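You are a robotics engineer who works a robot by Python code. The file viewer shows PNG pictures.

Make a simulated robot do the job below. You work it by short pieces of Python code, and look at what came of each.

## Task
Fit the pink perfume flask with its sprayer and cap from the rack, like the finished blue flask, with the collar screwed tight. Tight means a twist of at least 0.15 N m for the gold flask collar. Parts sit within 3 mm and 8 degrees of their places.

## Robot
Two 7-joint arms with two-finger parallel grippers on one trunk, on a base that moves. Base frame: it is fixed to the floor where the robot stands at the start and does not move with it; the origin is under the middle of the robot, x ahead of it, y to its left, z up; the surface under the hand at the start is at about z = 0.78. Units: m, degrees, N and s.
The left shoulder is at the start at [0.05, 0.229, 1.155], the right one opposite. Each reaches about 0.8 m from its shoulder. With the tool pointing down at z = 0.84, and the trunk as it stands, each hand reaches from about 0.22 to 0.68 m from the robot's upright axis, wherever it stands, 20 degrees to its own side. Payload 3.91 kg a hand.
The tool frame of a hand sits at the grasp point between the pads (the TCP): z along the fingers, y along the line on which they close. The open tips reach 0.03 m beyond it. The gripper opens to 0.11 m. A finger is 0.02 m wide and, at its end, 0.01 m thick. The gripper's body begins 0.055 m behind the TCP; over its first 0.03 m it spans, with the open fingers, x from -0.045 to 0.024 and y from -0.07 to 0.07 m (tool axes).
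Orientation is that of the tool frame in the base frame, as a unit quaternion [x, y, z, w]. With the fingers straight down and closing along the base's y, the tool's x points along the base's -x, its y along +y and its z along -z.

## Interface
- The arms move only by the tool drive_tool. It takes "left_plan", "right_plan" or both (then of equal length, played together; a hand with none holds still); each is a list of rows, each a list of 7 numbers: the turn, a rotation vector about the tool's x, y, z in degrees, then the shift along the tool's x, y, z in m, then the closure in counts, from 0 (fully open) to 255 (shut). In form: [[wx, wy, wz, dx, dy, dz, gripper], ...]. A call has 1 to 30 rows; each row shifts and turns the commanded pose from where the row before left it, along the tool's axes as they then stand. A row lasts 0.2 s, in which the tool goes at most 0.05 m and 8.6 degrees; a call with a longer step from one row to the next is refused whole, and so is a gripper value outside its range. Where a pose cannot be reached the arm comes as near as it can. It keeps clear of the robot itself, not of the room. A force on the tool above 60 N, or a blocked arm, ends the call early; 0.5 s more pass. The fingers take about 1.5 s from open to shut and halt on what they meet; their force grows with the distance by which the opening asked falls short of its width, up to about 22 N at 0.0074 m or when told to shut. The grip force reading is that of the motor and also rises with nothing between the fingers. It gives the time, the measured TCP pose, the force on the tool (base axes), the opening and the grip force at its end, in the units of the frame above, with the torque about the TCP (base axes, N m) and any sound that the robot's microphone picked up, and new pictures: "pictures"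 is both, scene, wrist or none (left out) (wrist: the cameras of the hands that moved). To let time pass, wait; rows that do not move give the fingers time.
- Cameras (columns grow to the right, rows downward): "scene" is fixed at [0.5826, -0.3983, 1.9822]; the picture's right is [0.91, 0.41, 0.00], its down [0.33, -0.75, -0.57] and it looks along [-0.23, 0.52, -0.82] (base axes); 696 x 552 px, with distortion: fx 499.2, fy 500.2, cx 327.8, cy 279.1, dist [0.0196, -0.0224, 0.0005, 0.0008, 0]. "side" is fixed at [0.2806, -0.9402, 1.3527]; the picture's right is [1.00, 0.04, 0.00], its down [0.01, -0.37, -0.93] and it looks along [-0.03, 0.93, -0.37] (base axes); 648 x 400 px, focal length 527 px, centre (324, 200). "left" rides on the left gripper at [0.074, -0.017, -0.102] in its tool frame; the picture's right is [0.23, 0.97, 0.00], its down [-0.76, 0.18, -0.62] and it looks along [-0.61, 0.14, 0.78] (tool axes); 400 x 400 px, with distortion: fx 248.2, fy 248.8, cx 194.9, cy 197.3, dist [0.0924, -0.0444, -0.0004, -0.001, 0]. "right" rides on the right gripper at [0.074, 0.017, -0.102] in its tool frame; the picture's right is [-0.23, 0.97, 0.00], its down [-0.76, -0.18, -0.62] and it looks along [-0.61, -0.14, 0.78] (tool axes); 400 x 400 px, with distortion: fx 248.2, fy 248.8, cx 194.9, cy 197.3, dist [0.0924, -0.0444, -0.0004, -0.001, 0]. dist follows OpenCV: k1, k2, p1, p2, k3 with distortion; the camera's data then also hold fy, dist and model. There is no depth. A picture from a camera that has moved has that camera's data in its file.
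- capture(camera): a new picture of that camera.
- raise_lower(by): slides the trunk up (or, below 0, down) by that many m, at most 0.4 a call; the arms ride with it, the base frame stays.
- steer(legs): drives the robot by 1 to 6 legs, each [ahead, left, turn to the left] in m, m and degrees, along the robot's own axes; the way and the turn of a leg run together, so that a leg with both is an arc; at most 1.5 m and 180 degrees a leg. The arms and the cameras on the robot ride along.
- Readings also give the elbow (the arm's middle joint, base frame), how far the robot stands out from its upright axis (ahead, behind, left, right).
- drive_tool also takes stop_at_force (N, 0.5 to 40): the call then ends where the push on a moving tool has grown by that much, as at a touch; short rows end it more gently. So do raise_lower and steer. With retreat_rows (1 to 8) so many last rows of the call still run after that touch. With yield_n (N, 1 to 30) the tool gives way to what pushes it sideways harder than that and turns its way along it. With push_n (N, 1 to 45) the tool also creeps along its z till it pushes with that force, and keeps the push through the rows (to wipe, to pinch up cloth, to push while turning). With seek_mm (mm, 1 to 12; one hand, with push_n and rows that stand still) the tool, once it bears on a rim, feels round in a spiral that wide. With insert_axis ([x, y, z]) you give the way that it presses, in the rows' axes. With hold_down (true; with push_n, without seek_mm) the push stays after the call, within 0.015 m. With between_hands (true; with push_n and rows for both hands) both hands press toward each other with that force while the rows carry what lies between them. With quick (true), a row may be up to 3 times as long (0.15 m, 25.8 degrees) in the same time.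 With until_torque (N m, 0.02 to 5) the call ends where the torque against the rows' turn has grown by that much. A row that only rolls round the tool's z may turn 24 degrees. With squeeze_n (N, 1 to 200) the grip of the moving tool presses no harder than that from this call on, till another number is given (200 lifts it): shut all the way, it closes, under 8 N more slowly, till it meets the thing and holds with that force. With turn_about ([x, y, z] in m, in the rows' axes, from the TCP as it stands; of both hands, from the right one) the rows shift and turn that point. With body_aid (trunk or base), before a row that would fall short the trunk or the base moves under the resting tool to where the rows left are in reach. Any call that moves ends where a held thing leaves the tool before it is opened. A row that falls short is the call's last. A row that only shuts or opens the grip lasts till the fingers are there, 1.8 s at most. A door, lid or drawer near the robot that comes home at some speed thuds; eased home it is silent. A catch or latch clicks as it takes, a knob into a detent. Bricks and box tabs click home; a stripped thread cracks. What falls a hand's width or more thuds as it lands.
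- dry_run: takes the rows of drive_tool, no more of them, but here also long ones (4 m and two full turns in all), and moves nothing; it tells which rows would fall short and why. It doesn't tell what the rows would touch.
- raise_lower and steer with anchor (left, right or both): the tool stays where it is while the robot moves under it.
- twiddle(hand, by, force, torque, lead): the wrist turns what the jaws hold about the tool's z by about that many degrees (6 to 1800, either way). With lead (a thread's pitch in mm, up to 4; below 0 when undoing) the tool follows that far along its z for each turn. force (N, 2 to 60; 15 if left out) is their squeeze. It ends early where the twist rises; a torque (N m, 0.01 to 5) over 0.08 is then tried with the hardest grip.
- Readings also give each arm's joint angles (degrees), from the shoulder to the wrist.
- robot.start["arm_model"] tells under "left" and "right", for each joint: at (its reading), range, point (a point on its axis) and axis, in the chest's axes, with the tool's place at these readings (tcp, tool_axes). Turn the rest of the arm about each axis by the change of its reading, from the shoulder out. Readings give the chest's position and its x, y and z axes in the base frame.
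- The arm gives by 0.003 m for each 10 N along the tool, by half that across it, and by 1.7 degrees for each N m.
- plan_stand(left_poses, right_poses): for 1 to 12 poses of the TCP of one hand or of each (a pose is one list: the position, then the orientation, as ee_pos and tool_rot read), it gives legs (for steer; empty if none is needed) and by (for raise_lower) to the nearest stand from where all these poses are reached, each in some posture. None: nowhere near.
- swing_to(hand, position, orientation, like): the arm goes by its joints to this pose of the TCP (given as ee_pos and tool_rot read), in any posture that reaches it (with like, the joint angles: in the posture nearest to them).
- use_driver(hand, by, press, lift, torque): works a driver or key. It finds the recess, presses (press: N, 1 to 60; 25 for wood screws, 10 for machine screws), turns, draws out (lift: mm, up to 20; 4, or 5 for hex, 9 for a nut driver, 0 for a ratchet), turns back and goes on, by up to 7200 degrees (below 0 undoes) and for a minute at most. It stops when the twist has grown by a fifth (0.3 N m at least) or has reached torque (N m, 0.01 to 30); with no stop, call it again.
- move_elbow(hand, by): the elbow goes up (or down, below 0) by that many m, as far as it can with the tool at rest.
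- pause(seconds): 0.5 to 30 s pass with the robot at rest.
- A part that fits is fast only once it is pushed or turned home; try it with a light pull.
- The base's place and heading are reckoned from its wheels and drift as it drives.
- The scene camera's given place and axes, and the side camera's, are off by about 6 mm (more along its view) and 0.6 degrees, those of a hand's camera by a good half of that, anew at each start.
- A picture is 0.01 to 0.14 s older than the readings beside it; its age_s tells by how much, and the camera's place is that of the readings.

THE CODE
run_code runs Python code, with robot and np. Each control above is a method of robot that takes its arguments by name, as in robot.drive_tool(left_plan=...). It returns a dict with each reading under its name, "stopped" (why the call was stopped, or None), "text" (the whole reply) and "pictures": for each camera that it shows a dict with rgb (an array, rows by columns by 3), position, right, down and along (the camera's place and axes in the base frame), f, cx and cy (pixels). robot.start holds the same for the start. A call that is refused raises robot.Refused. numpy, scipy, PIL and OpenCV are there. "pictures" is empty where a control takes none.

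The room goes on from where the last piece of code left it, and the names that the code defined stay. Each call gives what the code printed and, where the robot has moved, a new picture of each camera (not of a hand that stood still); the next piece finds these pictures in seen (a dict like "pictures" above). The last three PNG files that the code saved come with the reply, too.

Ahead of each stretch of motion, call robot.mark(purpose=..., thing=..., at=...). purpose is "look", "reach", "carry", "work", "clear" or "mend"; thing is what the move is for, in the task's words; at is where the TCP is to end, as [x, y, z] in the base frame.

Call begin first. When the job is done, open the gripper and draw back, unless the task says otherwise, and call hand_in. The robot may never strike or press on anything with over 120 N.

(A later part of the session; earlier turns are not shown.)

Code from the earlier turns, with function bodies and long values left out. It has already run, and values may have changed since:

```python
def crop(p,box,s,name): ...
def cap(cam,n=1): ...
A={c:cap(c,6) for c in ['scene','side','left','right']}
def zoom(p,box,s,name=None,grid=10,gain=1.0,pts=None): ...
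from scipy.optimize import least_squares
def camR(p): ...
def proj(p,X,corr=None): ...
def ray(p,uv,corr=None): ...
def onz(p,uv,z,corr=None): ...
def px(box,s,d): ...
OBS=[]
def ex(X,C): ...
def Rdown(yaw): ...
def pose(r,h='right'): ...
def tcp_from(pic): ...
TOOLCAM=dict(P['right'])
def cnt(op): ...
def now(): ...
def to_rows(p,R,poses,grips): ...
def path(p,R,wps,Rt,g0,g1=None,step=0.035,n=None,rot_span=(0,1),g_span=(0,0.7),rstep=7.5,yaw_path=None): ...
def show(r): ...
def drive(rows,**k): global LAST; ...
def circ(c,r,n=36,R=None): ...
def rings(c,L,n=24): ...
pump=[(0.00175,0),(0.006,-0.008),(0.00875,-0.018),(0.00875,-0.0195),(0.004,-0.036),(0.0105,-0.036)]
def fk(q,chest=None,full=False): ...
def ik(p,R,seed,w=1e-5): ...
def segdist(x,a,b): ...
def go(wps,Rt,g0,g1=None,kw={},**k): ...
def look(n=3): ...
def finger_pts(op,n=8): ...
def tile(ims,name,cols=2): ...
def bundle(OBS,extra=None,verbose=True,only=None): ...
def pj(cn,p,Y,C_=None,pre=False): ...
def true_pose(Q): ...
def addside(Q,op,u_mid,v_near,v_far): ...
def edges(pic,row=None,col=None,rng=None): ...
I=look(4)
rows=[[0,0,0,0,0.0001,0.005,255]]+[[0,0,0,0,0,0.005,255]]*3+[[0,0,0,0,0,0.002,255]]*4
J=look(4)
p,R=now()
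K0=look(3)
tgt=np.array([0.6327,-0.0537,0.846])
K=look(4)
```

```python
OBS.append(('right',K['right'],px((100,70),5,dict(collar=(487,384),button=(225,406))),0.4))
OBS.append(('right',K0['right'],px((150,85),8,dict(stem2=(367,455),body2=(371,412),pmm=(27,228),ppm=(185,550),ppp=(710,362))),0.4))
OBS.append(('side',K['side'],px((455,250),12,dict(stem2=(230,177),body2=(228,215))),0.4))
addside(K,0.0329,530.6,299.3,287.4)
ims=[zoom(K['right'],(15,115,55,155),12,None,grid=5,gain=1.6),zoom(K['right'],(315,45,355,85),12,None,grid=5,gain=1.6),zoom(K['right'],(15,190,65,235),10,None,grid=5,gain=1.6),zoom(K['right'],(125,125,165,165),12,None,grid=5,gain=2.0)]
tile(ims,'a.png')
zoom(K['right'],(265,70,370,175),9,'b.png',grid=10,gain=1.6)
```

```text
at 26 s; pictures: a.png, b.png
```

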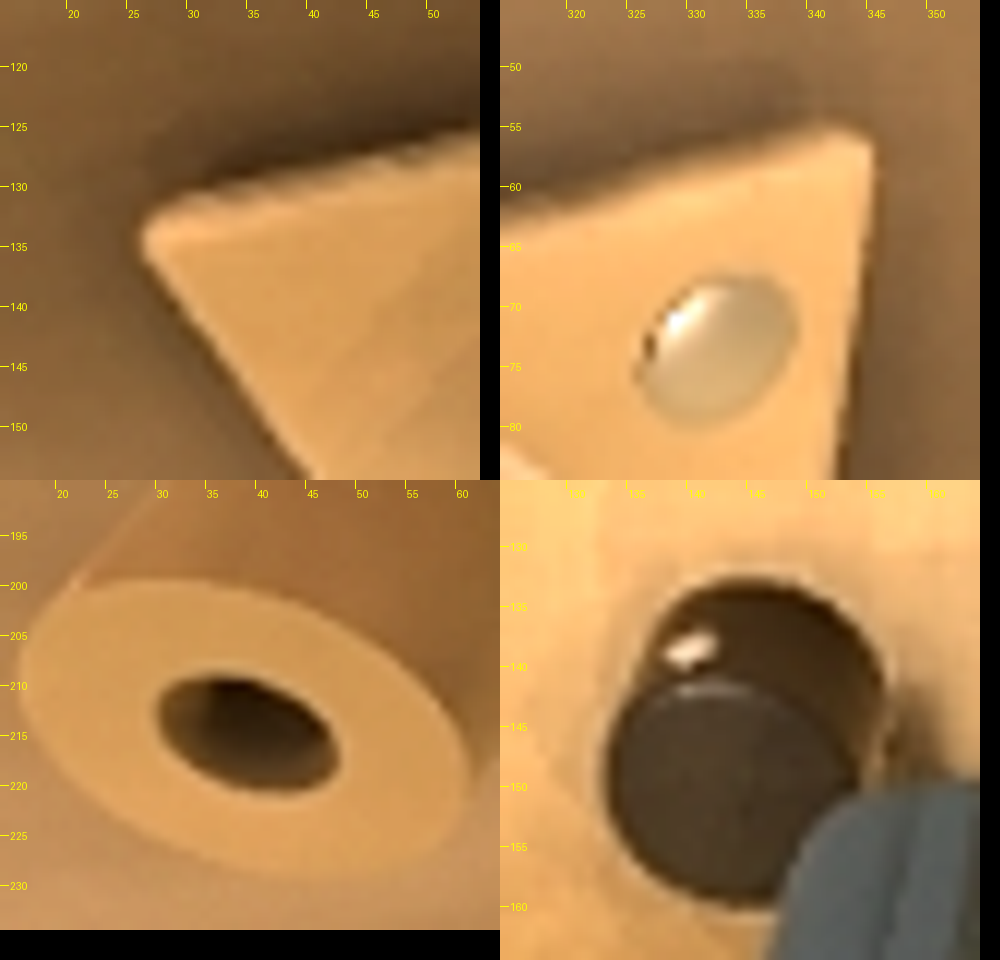

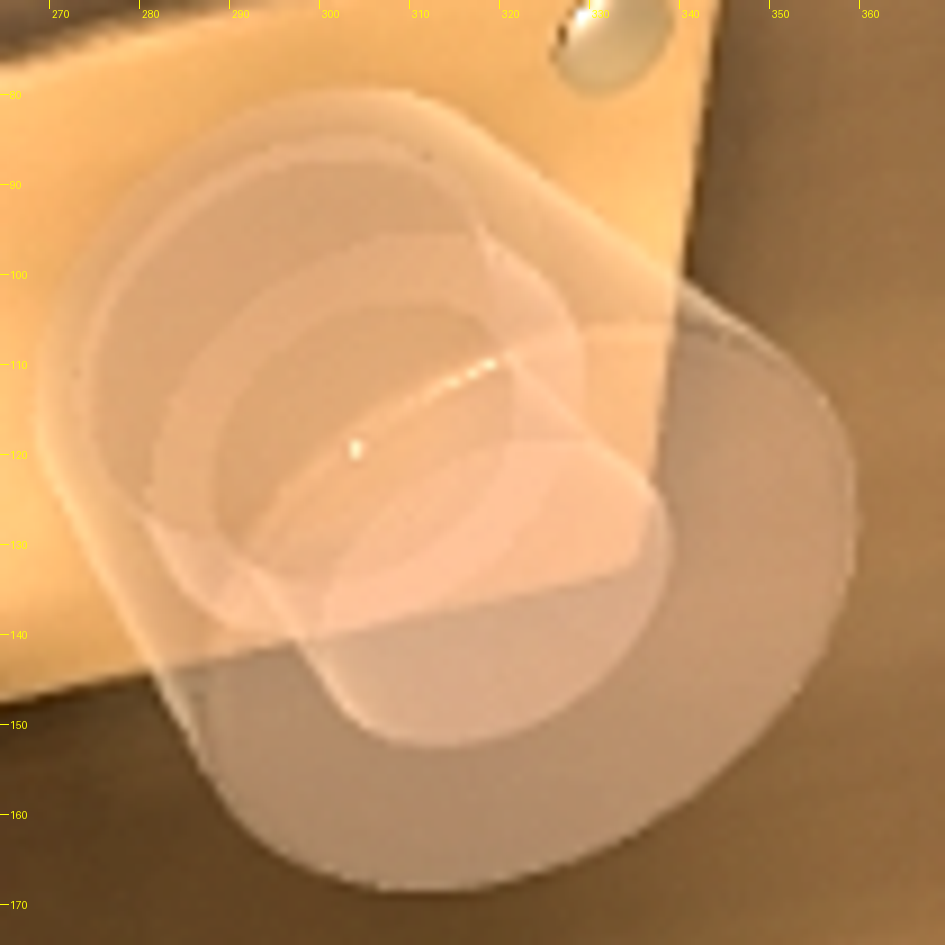

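```python
dK=[o for o in OBS if o[1] is K['right']][0][2]
dK.update(rmm=(26.2,135.2),rmp=(345.5,57.8),s1=(332.5,74.0),rpp=(335.5,132.3),button=(143.8,150.5),cap=(322.5,136.0))
C,X=bundle(OBS,ex,only=['collar','button','cap','neck','stem2','body2','rmp','pmm'])
pK,RK=true_pose(K)
for k in('collar','button','cap'): print(k,'in tool',RK.inv().apply(X[k]-pK).round(4))
zr=X['rmp'][2]
collar=[(0.0065,0),(0.0115,0),(0.0132,-0.002),(0.0132,zr-X['collar'][2])]
button=[(0.007,0),(0.007,zr-X['button'][2])]
capm=[(0.0175,0),(0.0175,zr-X['cap'][2])]
M2=np.vstack([rings(X['collar'],collar),rings(X['button'],button),rings(X['cap'],capm,48)])
zoom(K['right'],(120,105,230,175),10,'a.png',grid=10,gain=1.5,pts=pj('right',K['right'],M2))
zoom(K['right'],(265,70,370,175),8,'b.png',grid=10,gain=1.6,pts=pj('right',K['right'],M2))
zoom(A['side'],(492,260,542,325),16,'c.png',grid=5,gain=1.5,pts=pj('side',A['side'],M2))
```

```text
body2 [ 0.5238 -0.0805  0.8831] [0.7 0.6 1. ]
button [ 0.6365 -0.0905  0.798 ] [0.7 0.6 1.1]
cap [0.6205 0.0115 0.8296] [1.  0.9 1.4]
collar [ 0.6327 -0.0537  0.8049] [0.7 0.6 1. ]
neck [ 0.524  -0.0807  0.8712] [0.6 0.6 0.9]
pmm [ 0.5102 -0.1111  0.8559] [0.7 0.5 0.9]
rmp [0.5961 0.035  0.7849] [0.7 0.8 0.9]
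stem2 [ 0.5242 -0.081   0.8902] [0.8 0.6 1.1]
side [-0.2  0.3  1.6] [-0.11  0.03  0.24]
right [-0.9  0.8 -1.9] [-0.08 -0.24 -0.07]
odo [-0.0013 -0.0013  0.0015] fing [-0.0001  0.0009  0.      0.    ]
hand [ 0.405 -0.278  1.158] [ 0.  -0.3 -0. ] [-0.05 -0.   -0.02]
hand [ 0.531 -0.2    1.158] [ 0.6 -0.1 -0.1] [-0.03 -0.05 -0.04]
hand [ 0.64  -0.141  0.942] [-0.2 -0.6  0.2] [0.   0.01 0.04]
hand [ 0.525 -0.079  1.006] [-0.8 -0.6 -0.2] [-0.05  0.01 -0.03]
hand [ 0.644 -0.14   0.901] [1.  1.1 0.2] [-0.   -0.02  0.03]
hand [ 0.644 -0.139  0.975] [-0.2  0.2 -0.1] [0.03 0.04 0.01]
hand [ 0.634 -0.054  0.846] [-0.1  0.1  0.1] [ 0.08  0.03 -0.02]
hand [ 0.525 -0.08   0.941] [-0.1  0.1  0.1] [ 0.01 -0.01 -0.02]
side rms 0.36 {'ppm': (0.7, -0.1), 'button': (-0.2, 0.7), 'cap': (-0.8, 0.1), 'fmm': (1.0, 0.1)} | scene rms 0.27 {'s1': (0.5, -0.8)} | right rms 0.28 {'cap': (0.6, 0.3)} | left rms 0.36 {'ppm': (-0.7, -0.6), 'rmp': (-0.2, 1.0)} | right rms 0.24 {'cap': (0.6, -0.7)} | right rms 0.27 {'button': (-0.1, -0.8)} | side rms 0.02 {} | right rms 0.28 {'pmm': (0.0, 0.8), 'ppm': (-0.0, -0.6)} | side rms 0.13 {} | right rms 0.25 {'rmm': (-0.1, 0.6)} | right rms 0.18 {} | right rms 0.25 {'rmm': (0.0, -0.6)} | right rms 0.28 {'pmm': (-0.2, -0.7)} | side rms 0.2 {} | 
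collar in tool [0.0017 0.0003 0.0412]
button in tool [ 0.003  -0.0366  0.0482]
cap in tool [0.0047 0.0665 0.0162]
at 26 s; pictures: a.png, b.png, c.png
```

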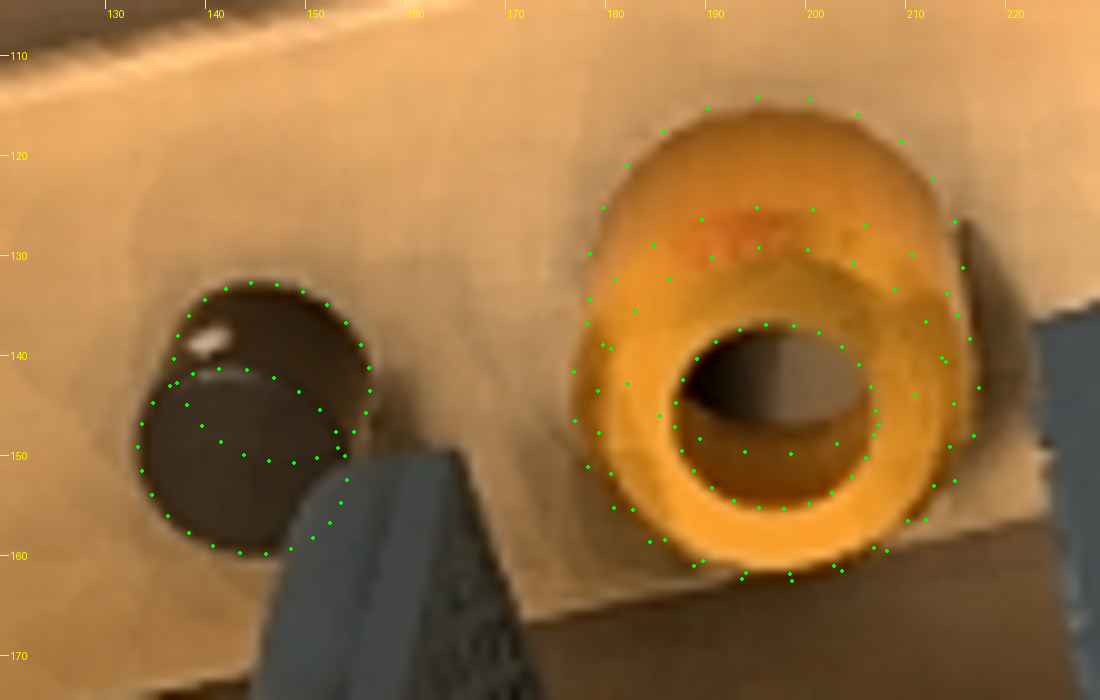

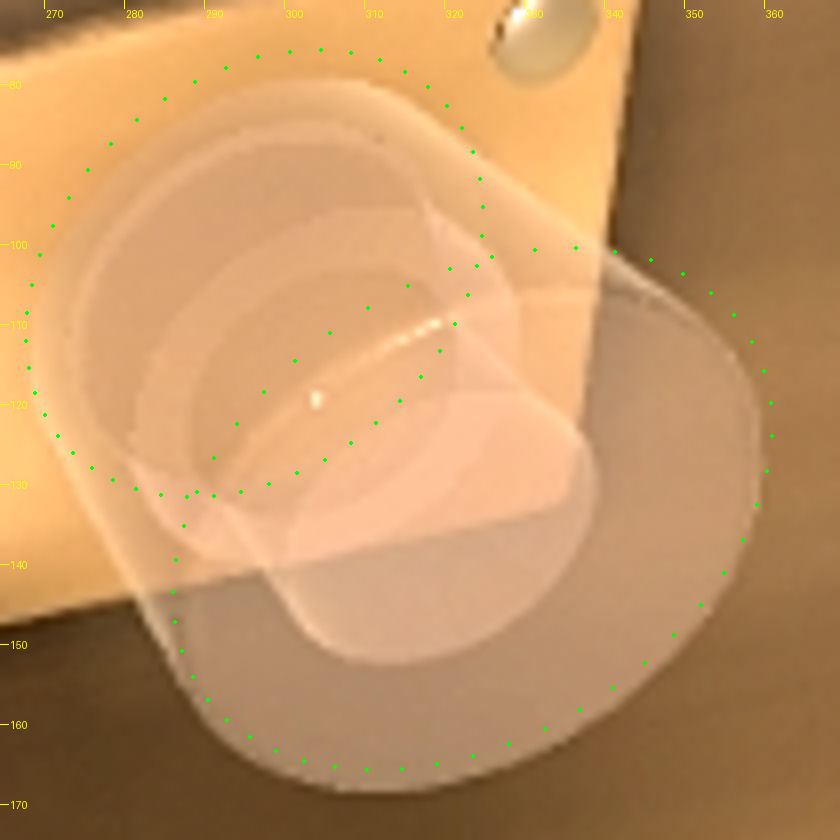

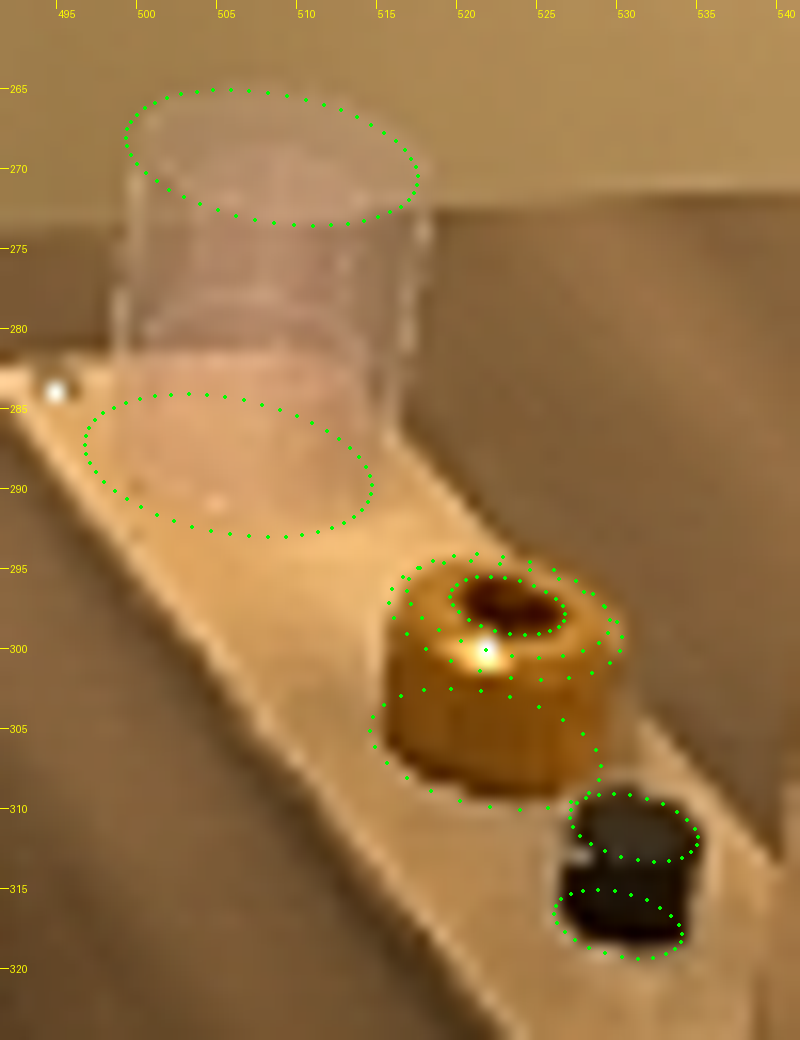

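```python
p,R=now()
tgt=p+(X['collar']-pK)*[1,1,0]+[0,0,-0.026]
robot.mark(purpose='reach',thing='gold collar',at=tgt.round(4).tolist())
r=go([tgt+[0.0002,0,0.014],tgt],Rdown(8),cnt(0.033),step=0.011)
L=look(4)
zoom(L['right'],(120,115,260,205),8,'a.png',grid=10,gain=1.6,pts=pj('right',L['right'],M2))
zoom(L['side'],(500,275,550,325),16,'c.png',grid=5,gain=1.8,pts=pj('side',L['side'],L['p']+L['R'].apply(finger_pts(0.033))))
```

```text
t 26.6 stop None pos [ 0.632  -0.0542  0.8194] yaw 7.8 tilt(-0.01,0.11) F [-0.2, -0.9, -0.9] T [0.01, -0.03, 0.0] open 0.0329 gf 0.1
  joints [80.1, 27.4, -101.9, 80.9, -96.2, 72.3, -132.4] chest [0.1237, 0.0756, 1.1552]
  > right joints allow a turn about the tool's z of: [310.0, -40.0]
settled [ 0.6319 -0.052   0.8209] yaw 7.89 tilt -0.02 0.26
at 27 s; pictures: scene, right, side, a.png, c.png
```

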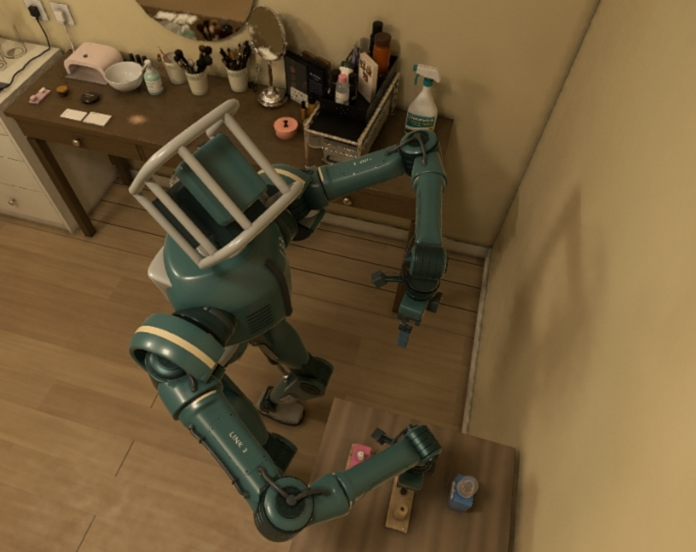

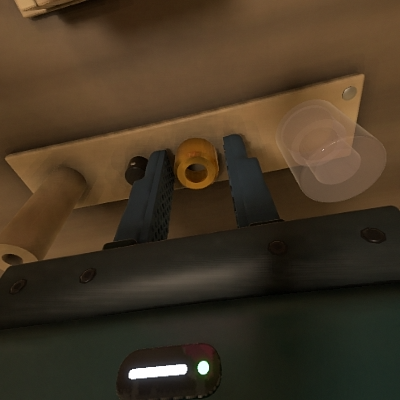

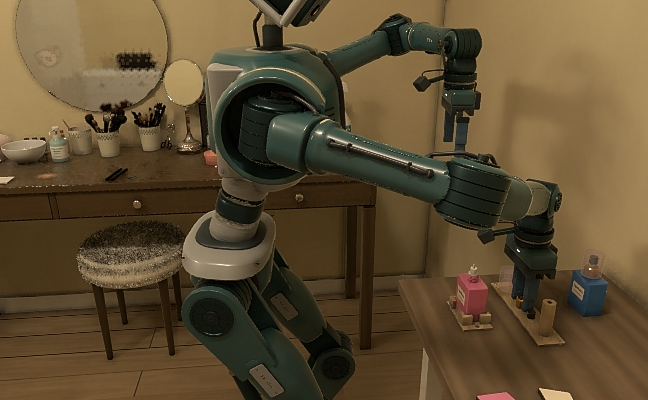

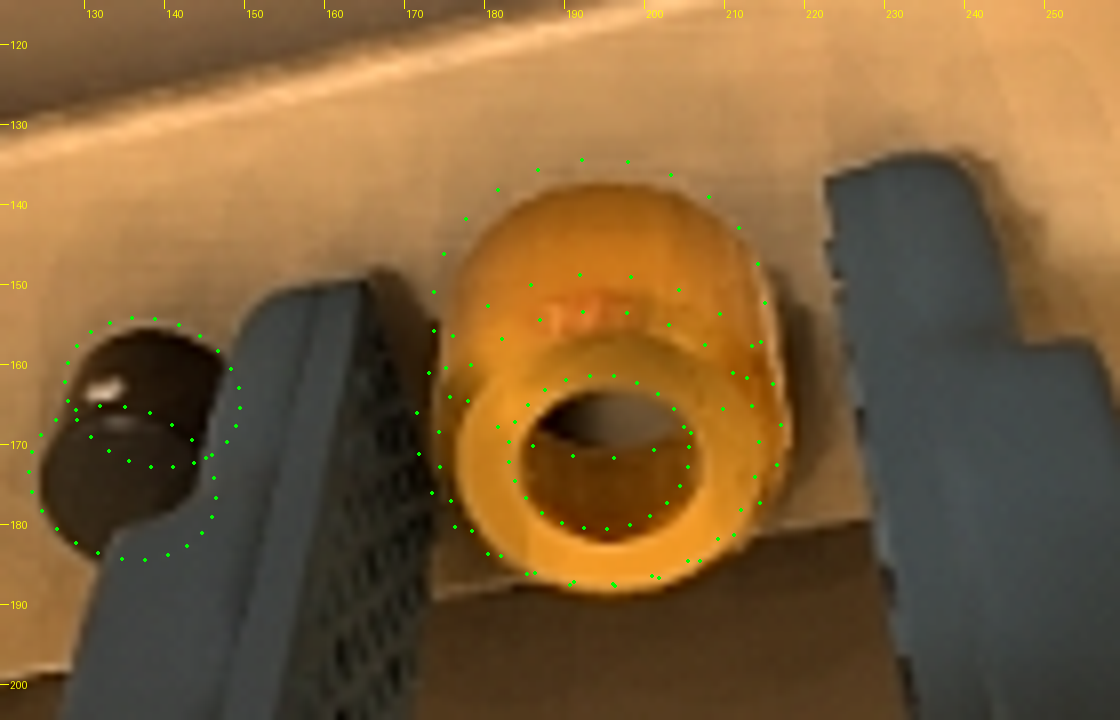

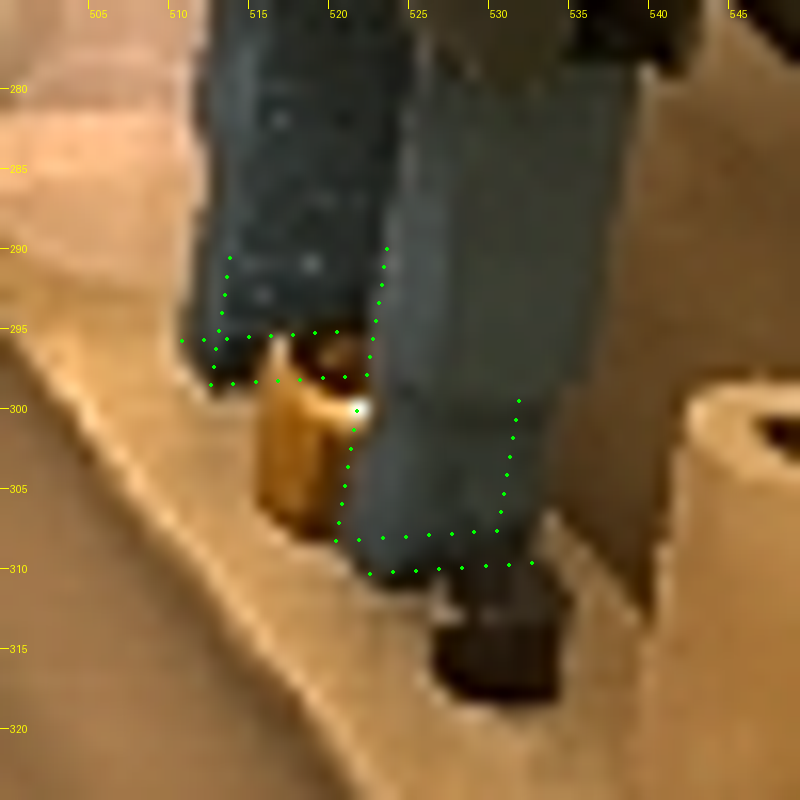

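```python
uv=px((120,115),8,dict(a=(612,466)))['a']
cin=onz(TOOLCAM,[uv],0.0152,C['right'])[0]; print('collar top in tool',cin.round(4))
dx,dy=float(np.clip(cin[0],-.0015,.0015)),float(np.clip(cin[1],-.0015,.0015))
r=drive([[0,0,0,dx,dy,0,cnt(0.031)],[0,0,0,0,0,0,255]],squeeze_n=200)
if 0.022<r['right_opening']<0.0275:
    L2=look(2)
    pe=(np.array(r['right_ee_pos'])+L2['p'])/2; Re=Rdown(7.9)
    tgt=np.array([0.5240,-0.0807,0.934])
    robot.mark(purpose='carry',thing='gold collar onto the pink flask',at=[0.524,-0.0807,0.895])
    rows=path(pe,Re,[pe+[0,0,0.03],[0.615,-0.058,0.91],[0.57,-0.07,0.945],[0.535,-0.078,0.943],tgt],Rdown(8),255,step=0.028)
    t=robot.dry_run(right_plan=rows)['text']; print(t,len(rows))
    if 'every row' in t:
        r=drive(rows)
        N_=look(5)
        zoom(N_['right'],(140,85,260,205),9,'a.png',grid=10,gain=1.4)
        zoom(N_['side'],(452,240,497,295),18,'b.png',grid=5,gain=1.5)
```

```text
collar top in tool [-0.0012 -0.001   0.0152]
t 27.7 stop None pos [ 0.6337 -0.0538  0.8196] yaw 7.8 tilt(-0.01,0.11) F [0.1, 0.0, 0.6] T [-0.02, -0.03, 0.0] open 0.025 gf 22.1
  joints [80.1, 27.3, -101.8, 80.5, -96.2, 72.3, -132.7] chest [0.1237, 0.0756, 1.1552]
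  > right joints allow a turn about the tool's z of: [310.0, -40.0]
settled [ 0.6324 -0.0531  0.8186] yaw 7.90 tilt -0.05 0.24
every row is in reach 10
t 30.3 stop None pos [ 0.5235 -0.0827  0.9326] yaw 7.8 tilt(-0.01,0.11) F [0.0, 0.0, 0.0] T [-0.02, 0.01, 0.01] open 0.025 gf 22.3
  joints [90.8, 45.1, -98.1, 115.8, -92.6, 82.8, -116.9] chest [0.1242, 0.0763, 1.1604]
  > right joints allow a turn about the tool's z of: [290.0, -50.0]
settled [ 0.5226 -0.0824  0.9334] yaw 7.86 tilt -0.05 0.19
at 30 s; pictures: scene, right, side, a.png, b.png
```

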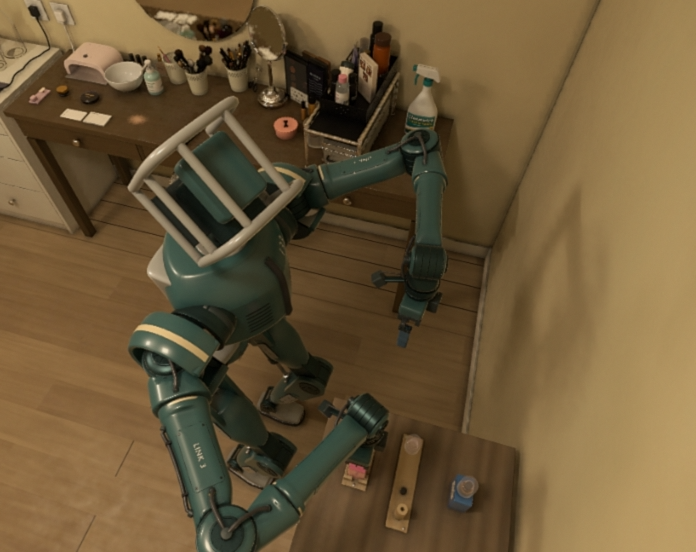

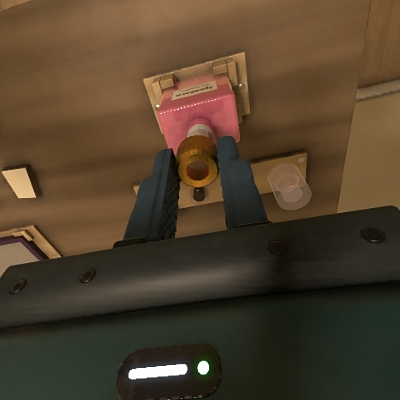

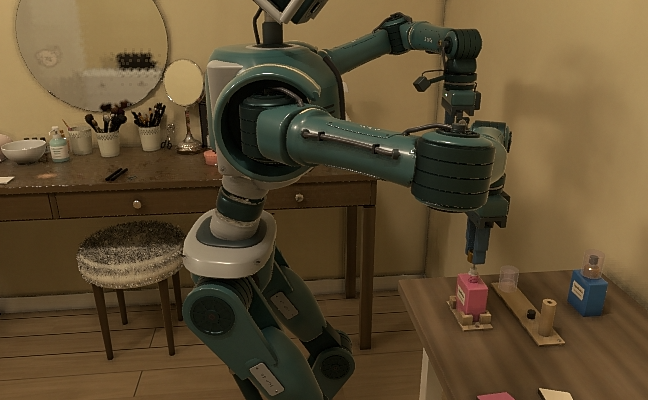

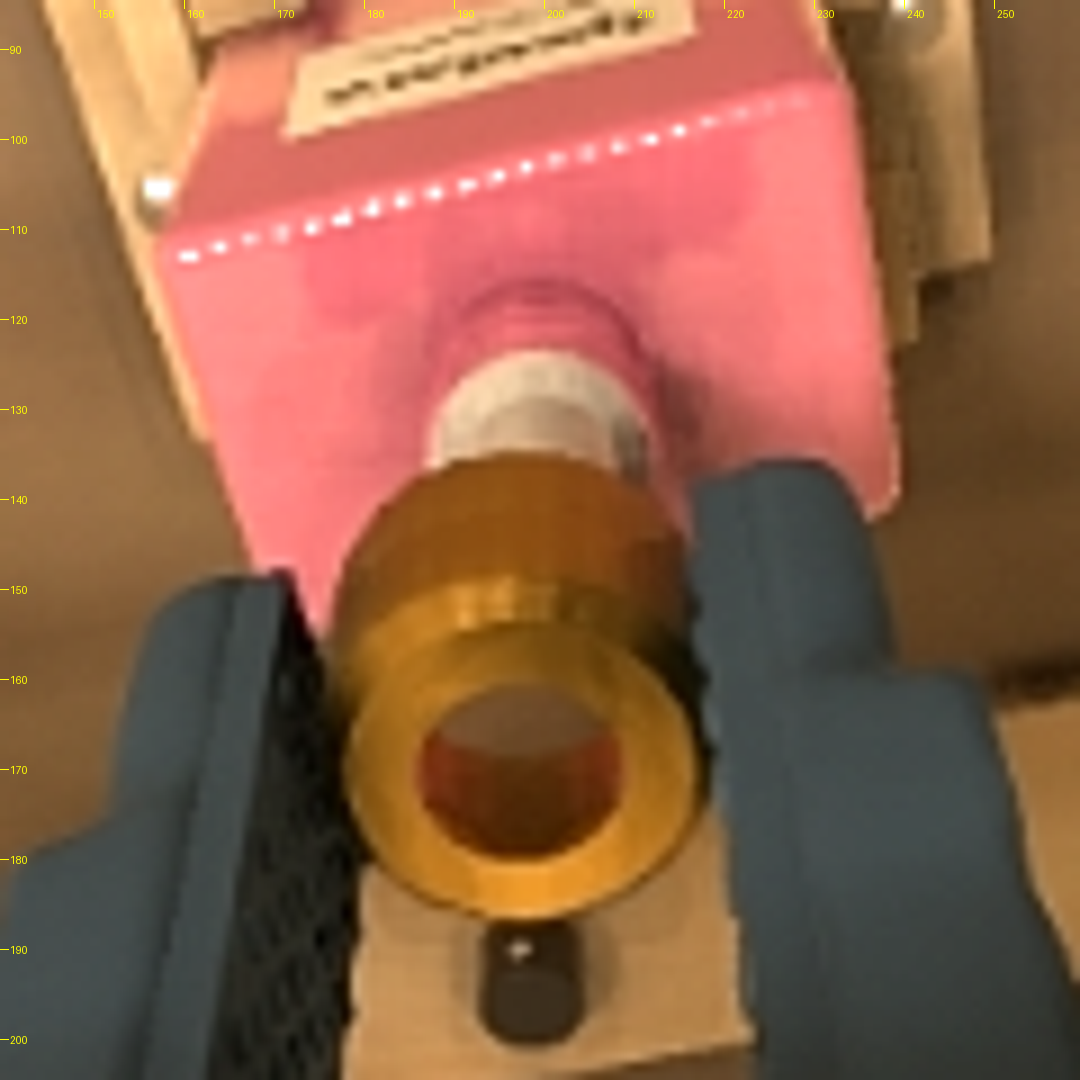

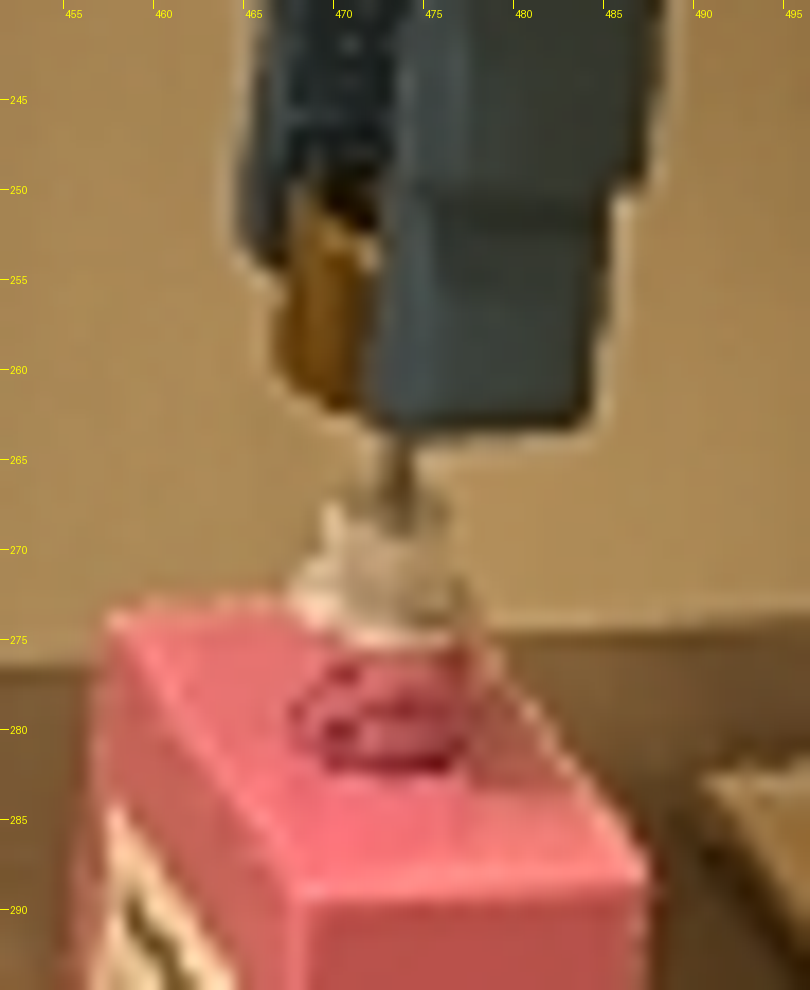

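```python
def fit_circle_tool(uvs,z,r=None):
    Pn=onz(TOOLCAM,uvs,z,C['right'])[:,:2]
    if r is None:
        s=least_squares(lambda x:np.linalg.norm(Pn-x[:2],axis=1)-x[2],np.r_[Pn.mean(0),0.008])
    else:
        s=least_squares(lambda x:np.linalg.norm(Pn-x[:2],axis=1)-r,np.array([0.,0.]))
    return s.x.round(4),np.abs(s.fun).max().round(5)
def pl(box,s,L): return np.array([(a/s-0.5+box[0],b/s-0.5+box[1]) for a,b in L])
bx=(140,85)
print('hole',fit_circle_tool(pl(bx,9,[(418,770),(623,765),(520,682),(520,859),(447,833),(592,830)]),0.0148))
print('collar bottom',fit_circle_tool(pl(bx,9,[(525,451),(440,468),(380,515),(620,475),(665,515)]),0.0345))
print('flange',fit_circle_tool(pl(bx,9,[(540,350),(428,455),(650,450),(463,380),(620,383)]),0.0615))
print('neck foot',fit_circle_tool(pl(bx,9,[(540,285),(460,315),(620,318),(432,370),(648,375)]),0.077))
d=px(bx,9,dict(pmm=(158,255),pmp=(852,85),ppp=(903,508)))
for k in d: print(k,onz(TOOLCAM,[d[k]],0.0772,C['right']).round(4))
pe=np.array([0.523,-0.0825,0.933]); Re=N_['R']
print('by readings',Re.inv().apply(X['neck']-pe).round(4),[Re.inv().apply(X[k]-pe).round(4) for k in d])
Mc=pe+Re.apply(np.vstack([circ([0,0,z],r_) for r_,z in((0.0065,0.0148),(0.013,0.0168),(0.013,0.0345))]))
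zoom(N_['side'],(452,240,497,295),18,'b.png',grid=5,gain=1.5,pts=pj('side',N_['side'],np.vstack([Mc,pe+Re.apply(finger_pts(0.025)),rings(X['neck']+[0,0,0.0195],pump[:4])])))
```

```text
hole (array([0.0004, 0.0001, 0.0065]), np.float64(0.00012))
collar bottom (array([0.0004, 0.0003, 0.0123]), np.float64(6e-05))
flange (array([-0.0006,  0.0016,  0.0088]), np.float64(2e-05))
neck foot (array([-0.002 ,  0.0014,  0.0093]), np.float64(0.00012))
pmm [[ 0.0163 -0.0262  0.0772]]
pmp [[0.0164 0.0303 0.0772]]
ppp [[-0.0196  0.0302  0.0772]]
by readings [-0.0013  0.0014  0.0618] [array([ 0.0166, -0.0268,  0.077 ]), array([0.0167, 0.0299, 0.0772]), array([-0.0204,  0.0304,  0.0773])]
at 30 s; pictures: b.png
```

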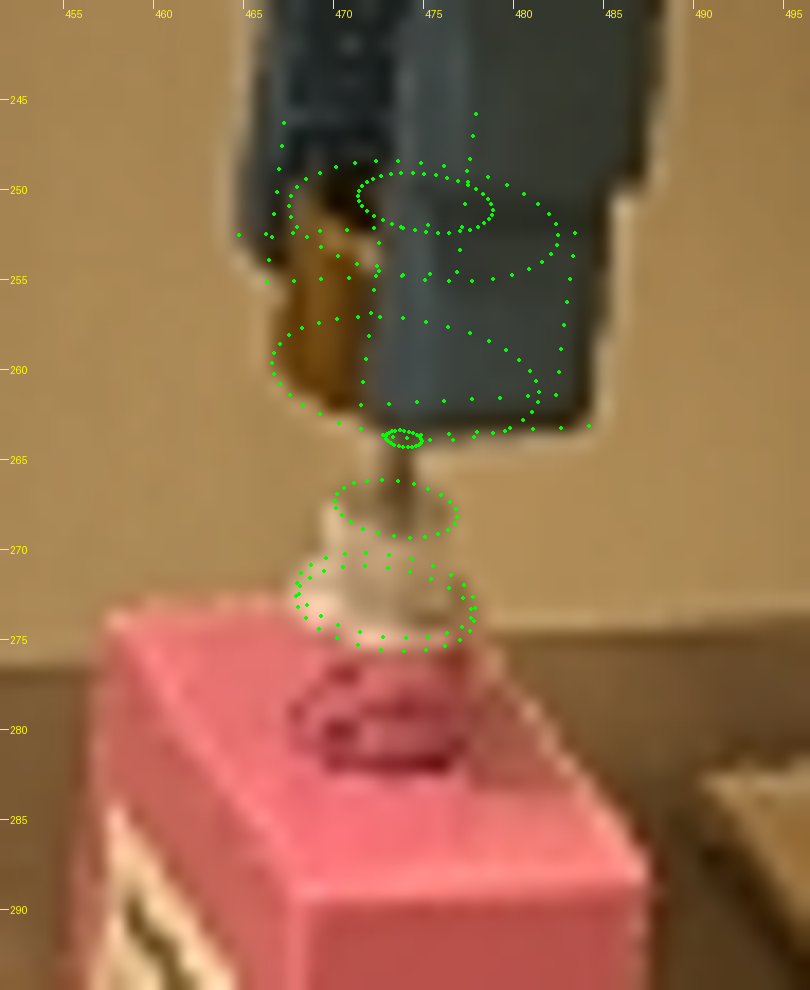

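```python
robot.mark(purpose='carry',thing='gold collar onto the pink flask',at=[0.524,-0.0807,0.896])
rows=[[0,0,0,-0.0013,0.0011,0.005,255],[0,0,0,-0.0002,0.0003,0.006,255]]+[[0,0,0,0,0,0.005,255]]*3+[[0,0,0,0,0,0.002,255]]*8
r=drive(rows,stop_at_force=4)
O=look(4)
zoom(O['right'],(140,100,260,205),9,'a.png',grid=10,gain=1.4)
zoom(O['side'],(452,250,497,295),18,'b.png',grid=5,gain=1.5)
```

```text
t 33.2 stop stopped in row 11 (right hand): the force on the tool changed by as much as was asked; the commanded pose now lies on the row's line, as far along as the tool got pos [ 0.5244 -0.0819  0.8992] yaw 8.3 tilt(-0.01,0.11) F [-0.7, 0.2, -0.9] T [0.01, -0.01, -0.02] open 0.025 gf 21.6
  joints [87.1, 44.2, -100.1, 114.2, -96.9, 79.6, -117.5] chest [0.1239, 0.0762, 1.1603]
  > right joints allow a turn about the tool's z of: [290.0, -50.0]
  > stopped in row 11 (right hand): the force on the tool changed by as much as was asked; the commanded pose now lies on the row's line, as far along as the tool got
settled [ 0.525  -0.0814  0.9   ] yaw 8.36 tilt -0.13 0.17
at 33 s; pictures: scene, right, side, a.png, b.png
```

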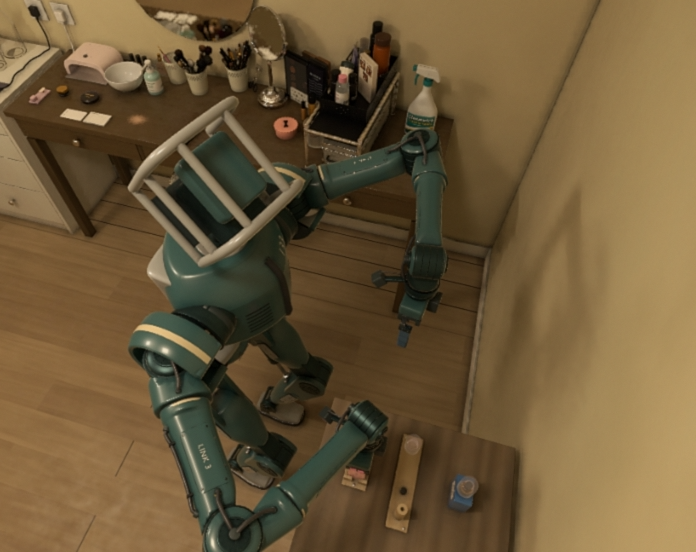

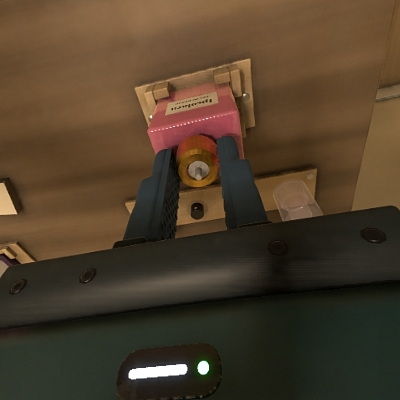

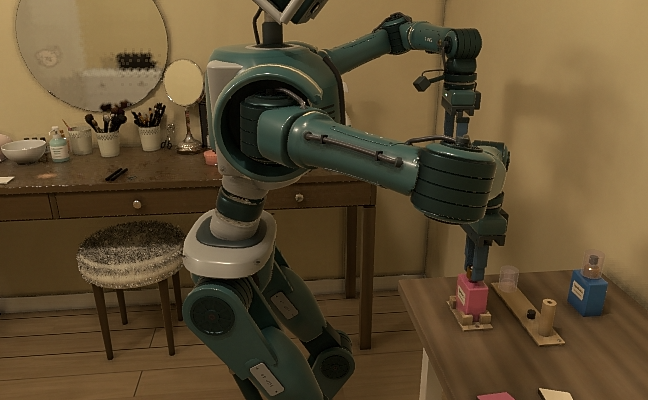

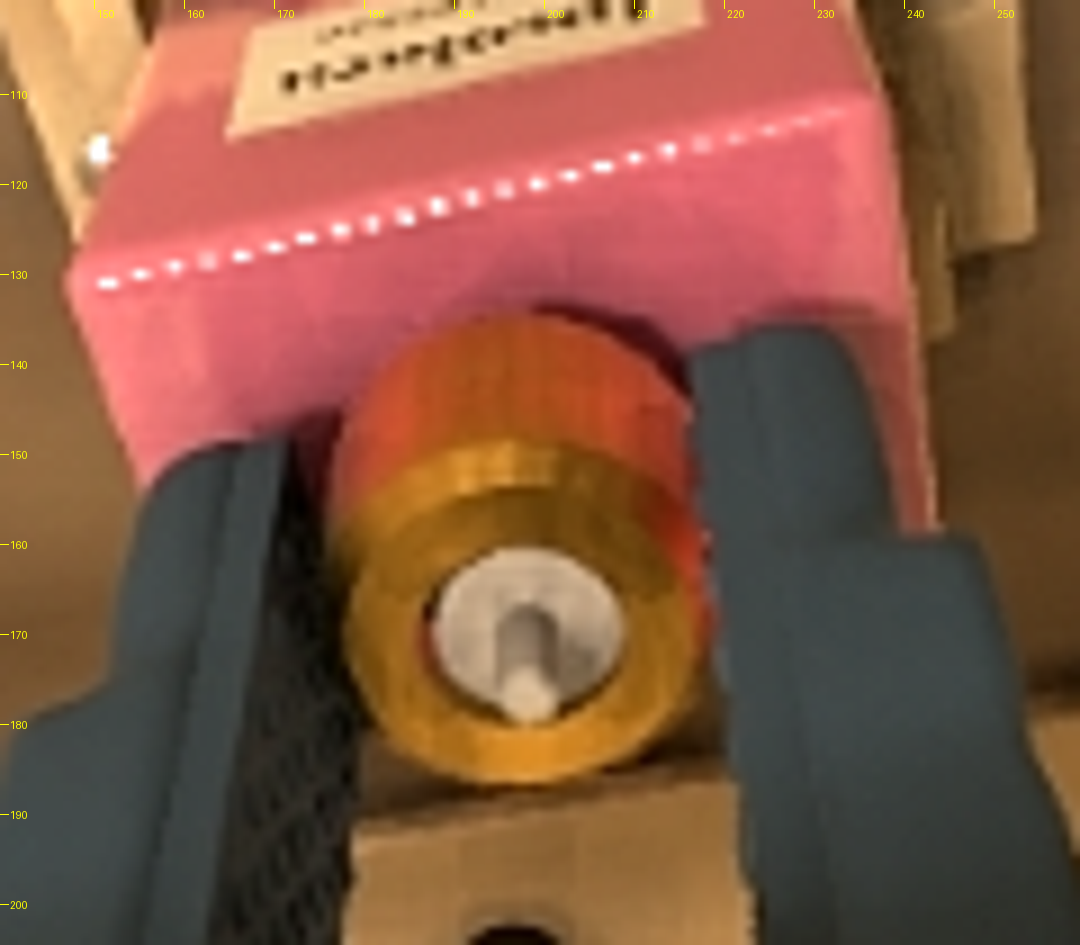

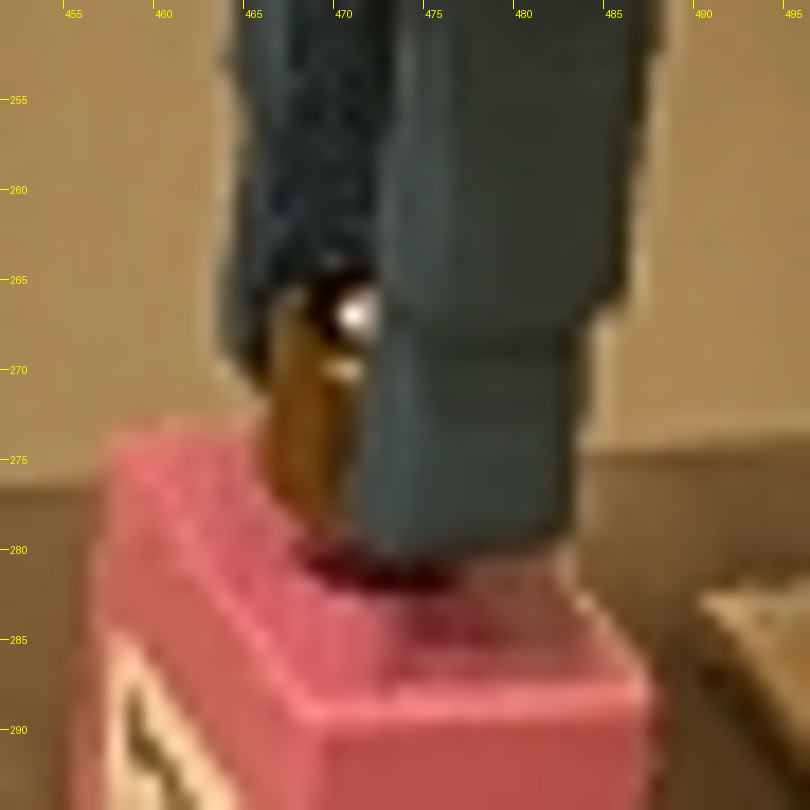

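```python
robot.mark(purpose='work',thing='gold collar, screwed onto the pink flask',at=[0.524,-0.081,0.896])
rows=[[0,0,6,0,0.0003,0,255],[0,0,12,0,0,0,255]]+[[0,0,18,0,0,0,255]]*14+[[0,0,10,0,0,0,255]]
print(robot.dry_run(right_plan=rows)['text'])
r=drive(rows,push_n=5,until_torque=0.12)
O2=look(4)
zoom(O2['right'],(120,90,280,215),7,'a.png',grid=10,gain=1.4)
zoom(O2['side'],(452,250,497,295),18,'b.png',grid=5,gain=1.5)
```

```text
every row is in reach
t 37.0 stop None pos [ 0.5245 -0.0823  0.8977] yaw 88.0 tilt(0.32,-0.01) F [-0.4, -2.8, 4.5] T [-0.04, 0.0, 0.03] open 0.025 gf 22.2
  joints [69.6, 44.0, -79.8, 114.0, -105.1, 91.9, 160.6] chest [0.1227, 0.0759, 1.1601]
  > right joints allow a turn about the tool's z of: [10.0, -330.0]
settled [ 0.5245 -0.0807  0.8963] yaw 87.94 tilt 0.19 0.10
at 37 s; pictures: scene, right, side, a.png, b.png
```

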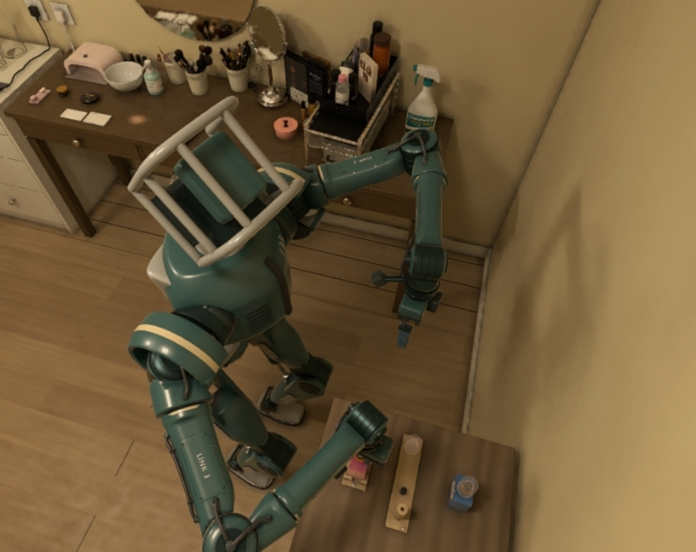

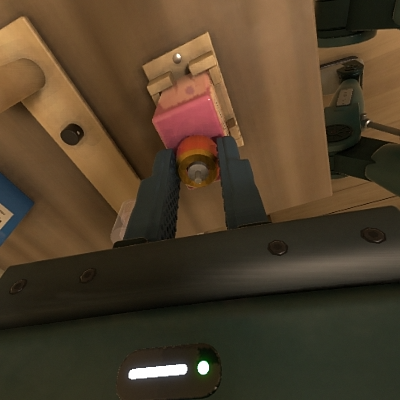

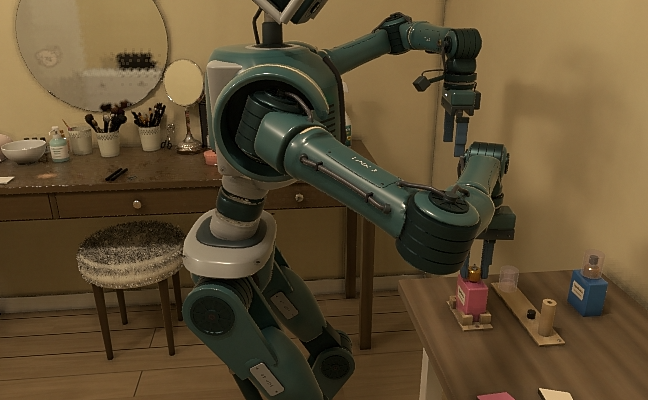

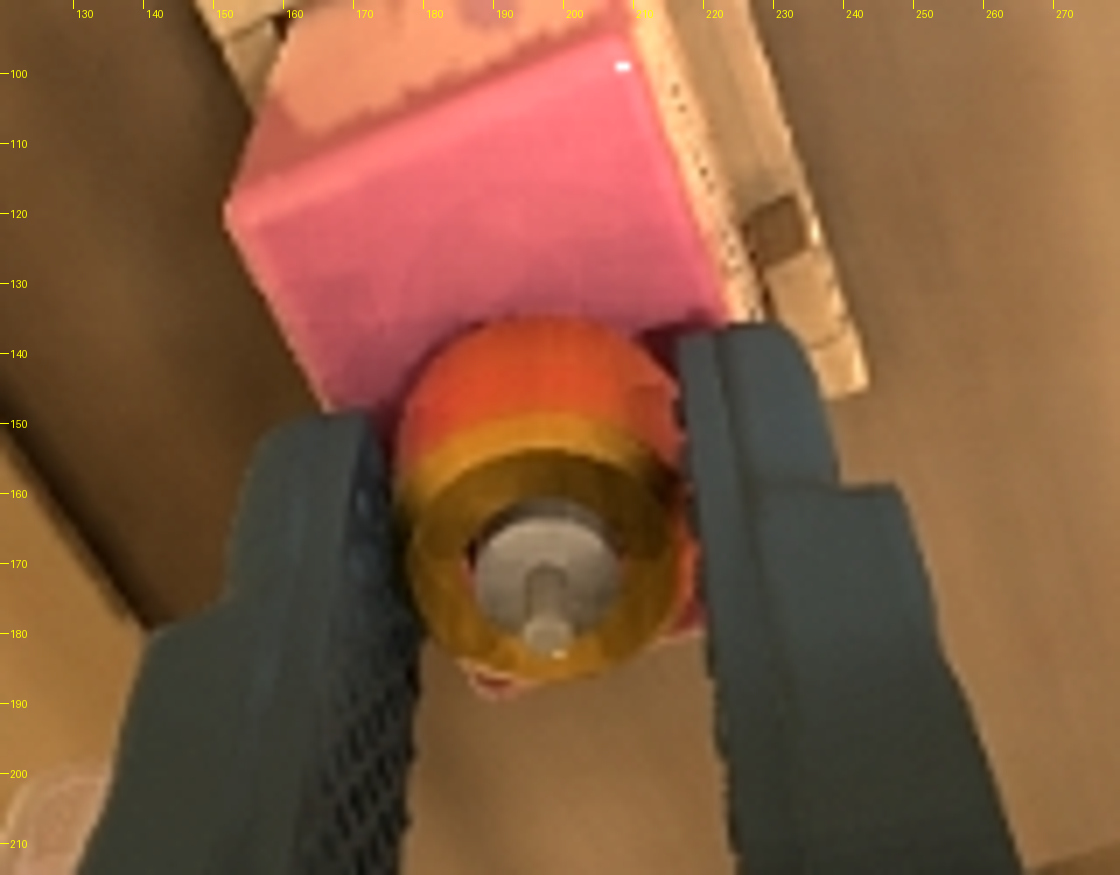

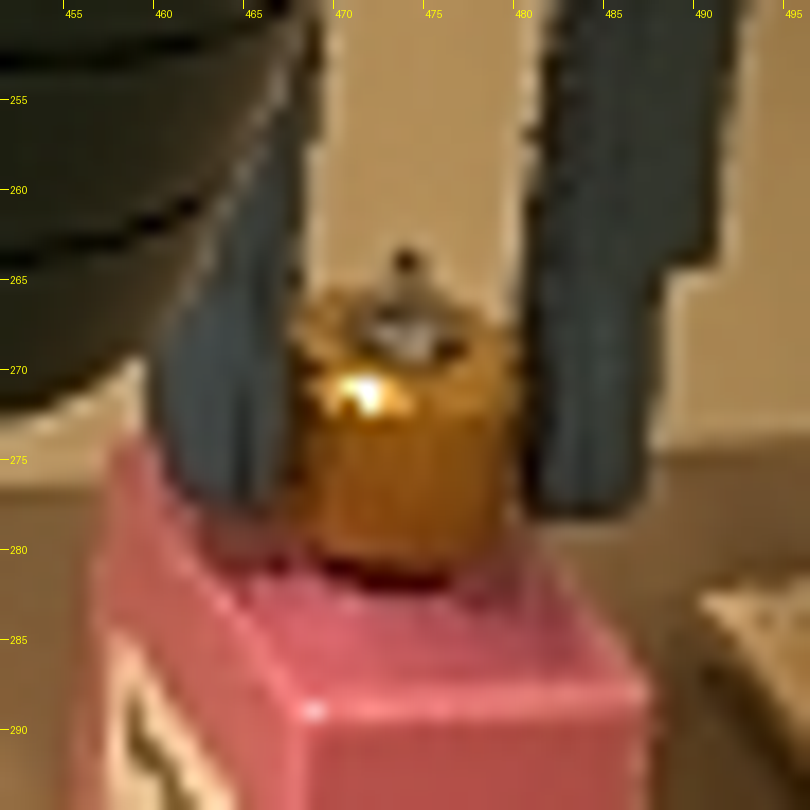

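```python
robot.mark(purpose='work',thing='gold collar, screwed onto the pink flask',at=[0.524,-0.081,0.894])
op=cnt(0.034)
rows=[[0,0,0,0,0,0,op],[0,0,-12,0,0,0,op]]+[[0,0,-23.5,0,0,0,op]]*12+[[0,0,-14,0,0,0,op],[0,0,-7,0,0,0,op]]
t=robot.dry_run(right_plan=rows)['text']; print(t)
if 'every row' in t:
    r=drive(rows)
    O3=look(4)
    zoom(O3['right'],(140,100,260,205),9,'a.png',grid=10,gain=1.4)
    zoom(O3['side'],(452,250,497,295),18,'b.png',grid=5,gain=1.5)
```

```text
every row is in reach
t 41.2 stop None pos [ 0.5249 -0.0816  0.8959] yaw 43.0 tilt(-0.23,0.28) F [0.0, -0.7, -0.2] T [-0.03, 0.0, -0.03] open 0.0342 gf 0.0
  joints [82.2, 44.4, -95.8, 113.7, -99.4, 81.8, -152.7] chest [0.1237, 0.0752, 1.165]
  > right joints allow a turn about the tool's z of: [330.0, -20.0]
settled [ 0.5257 -0.0814  0.8949] yaw 43.07 tilt -0.25 0.27
at 41 s; pictures: scene, right, side, a.png, b.png
```

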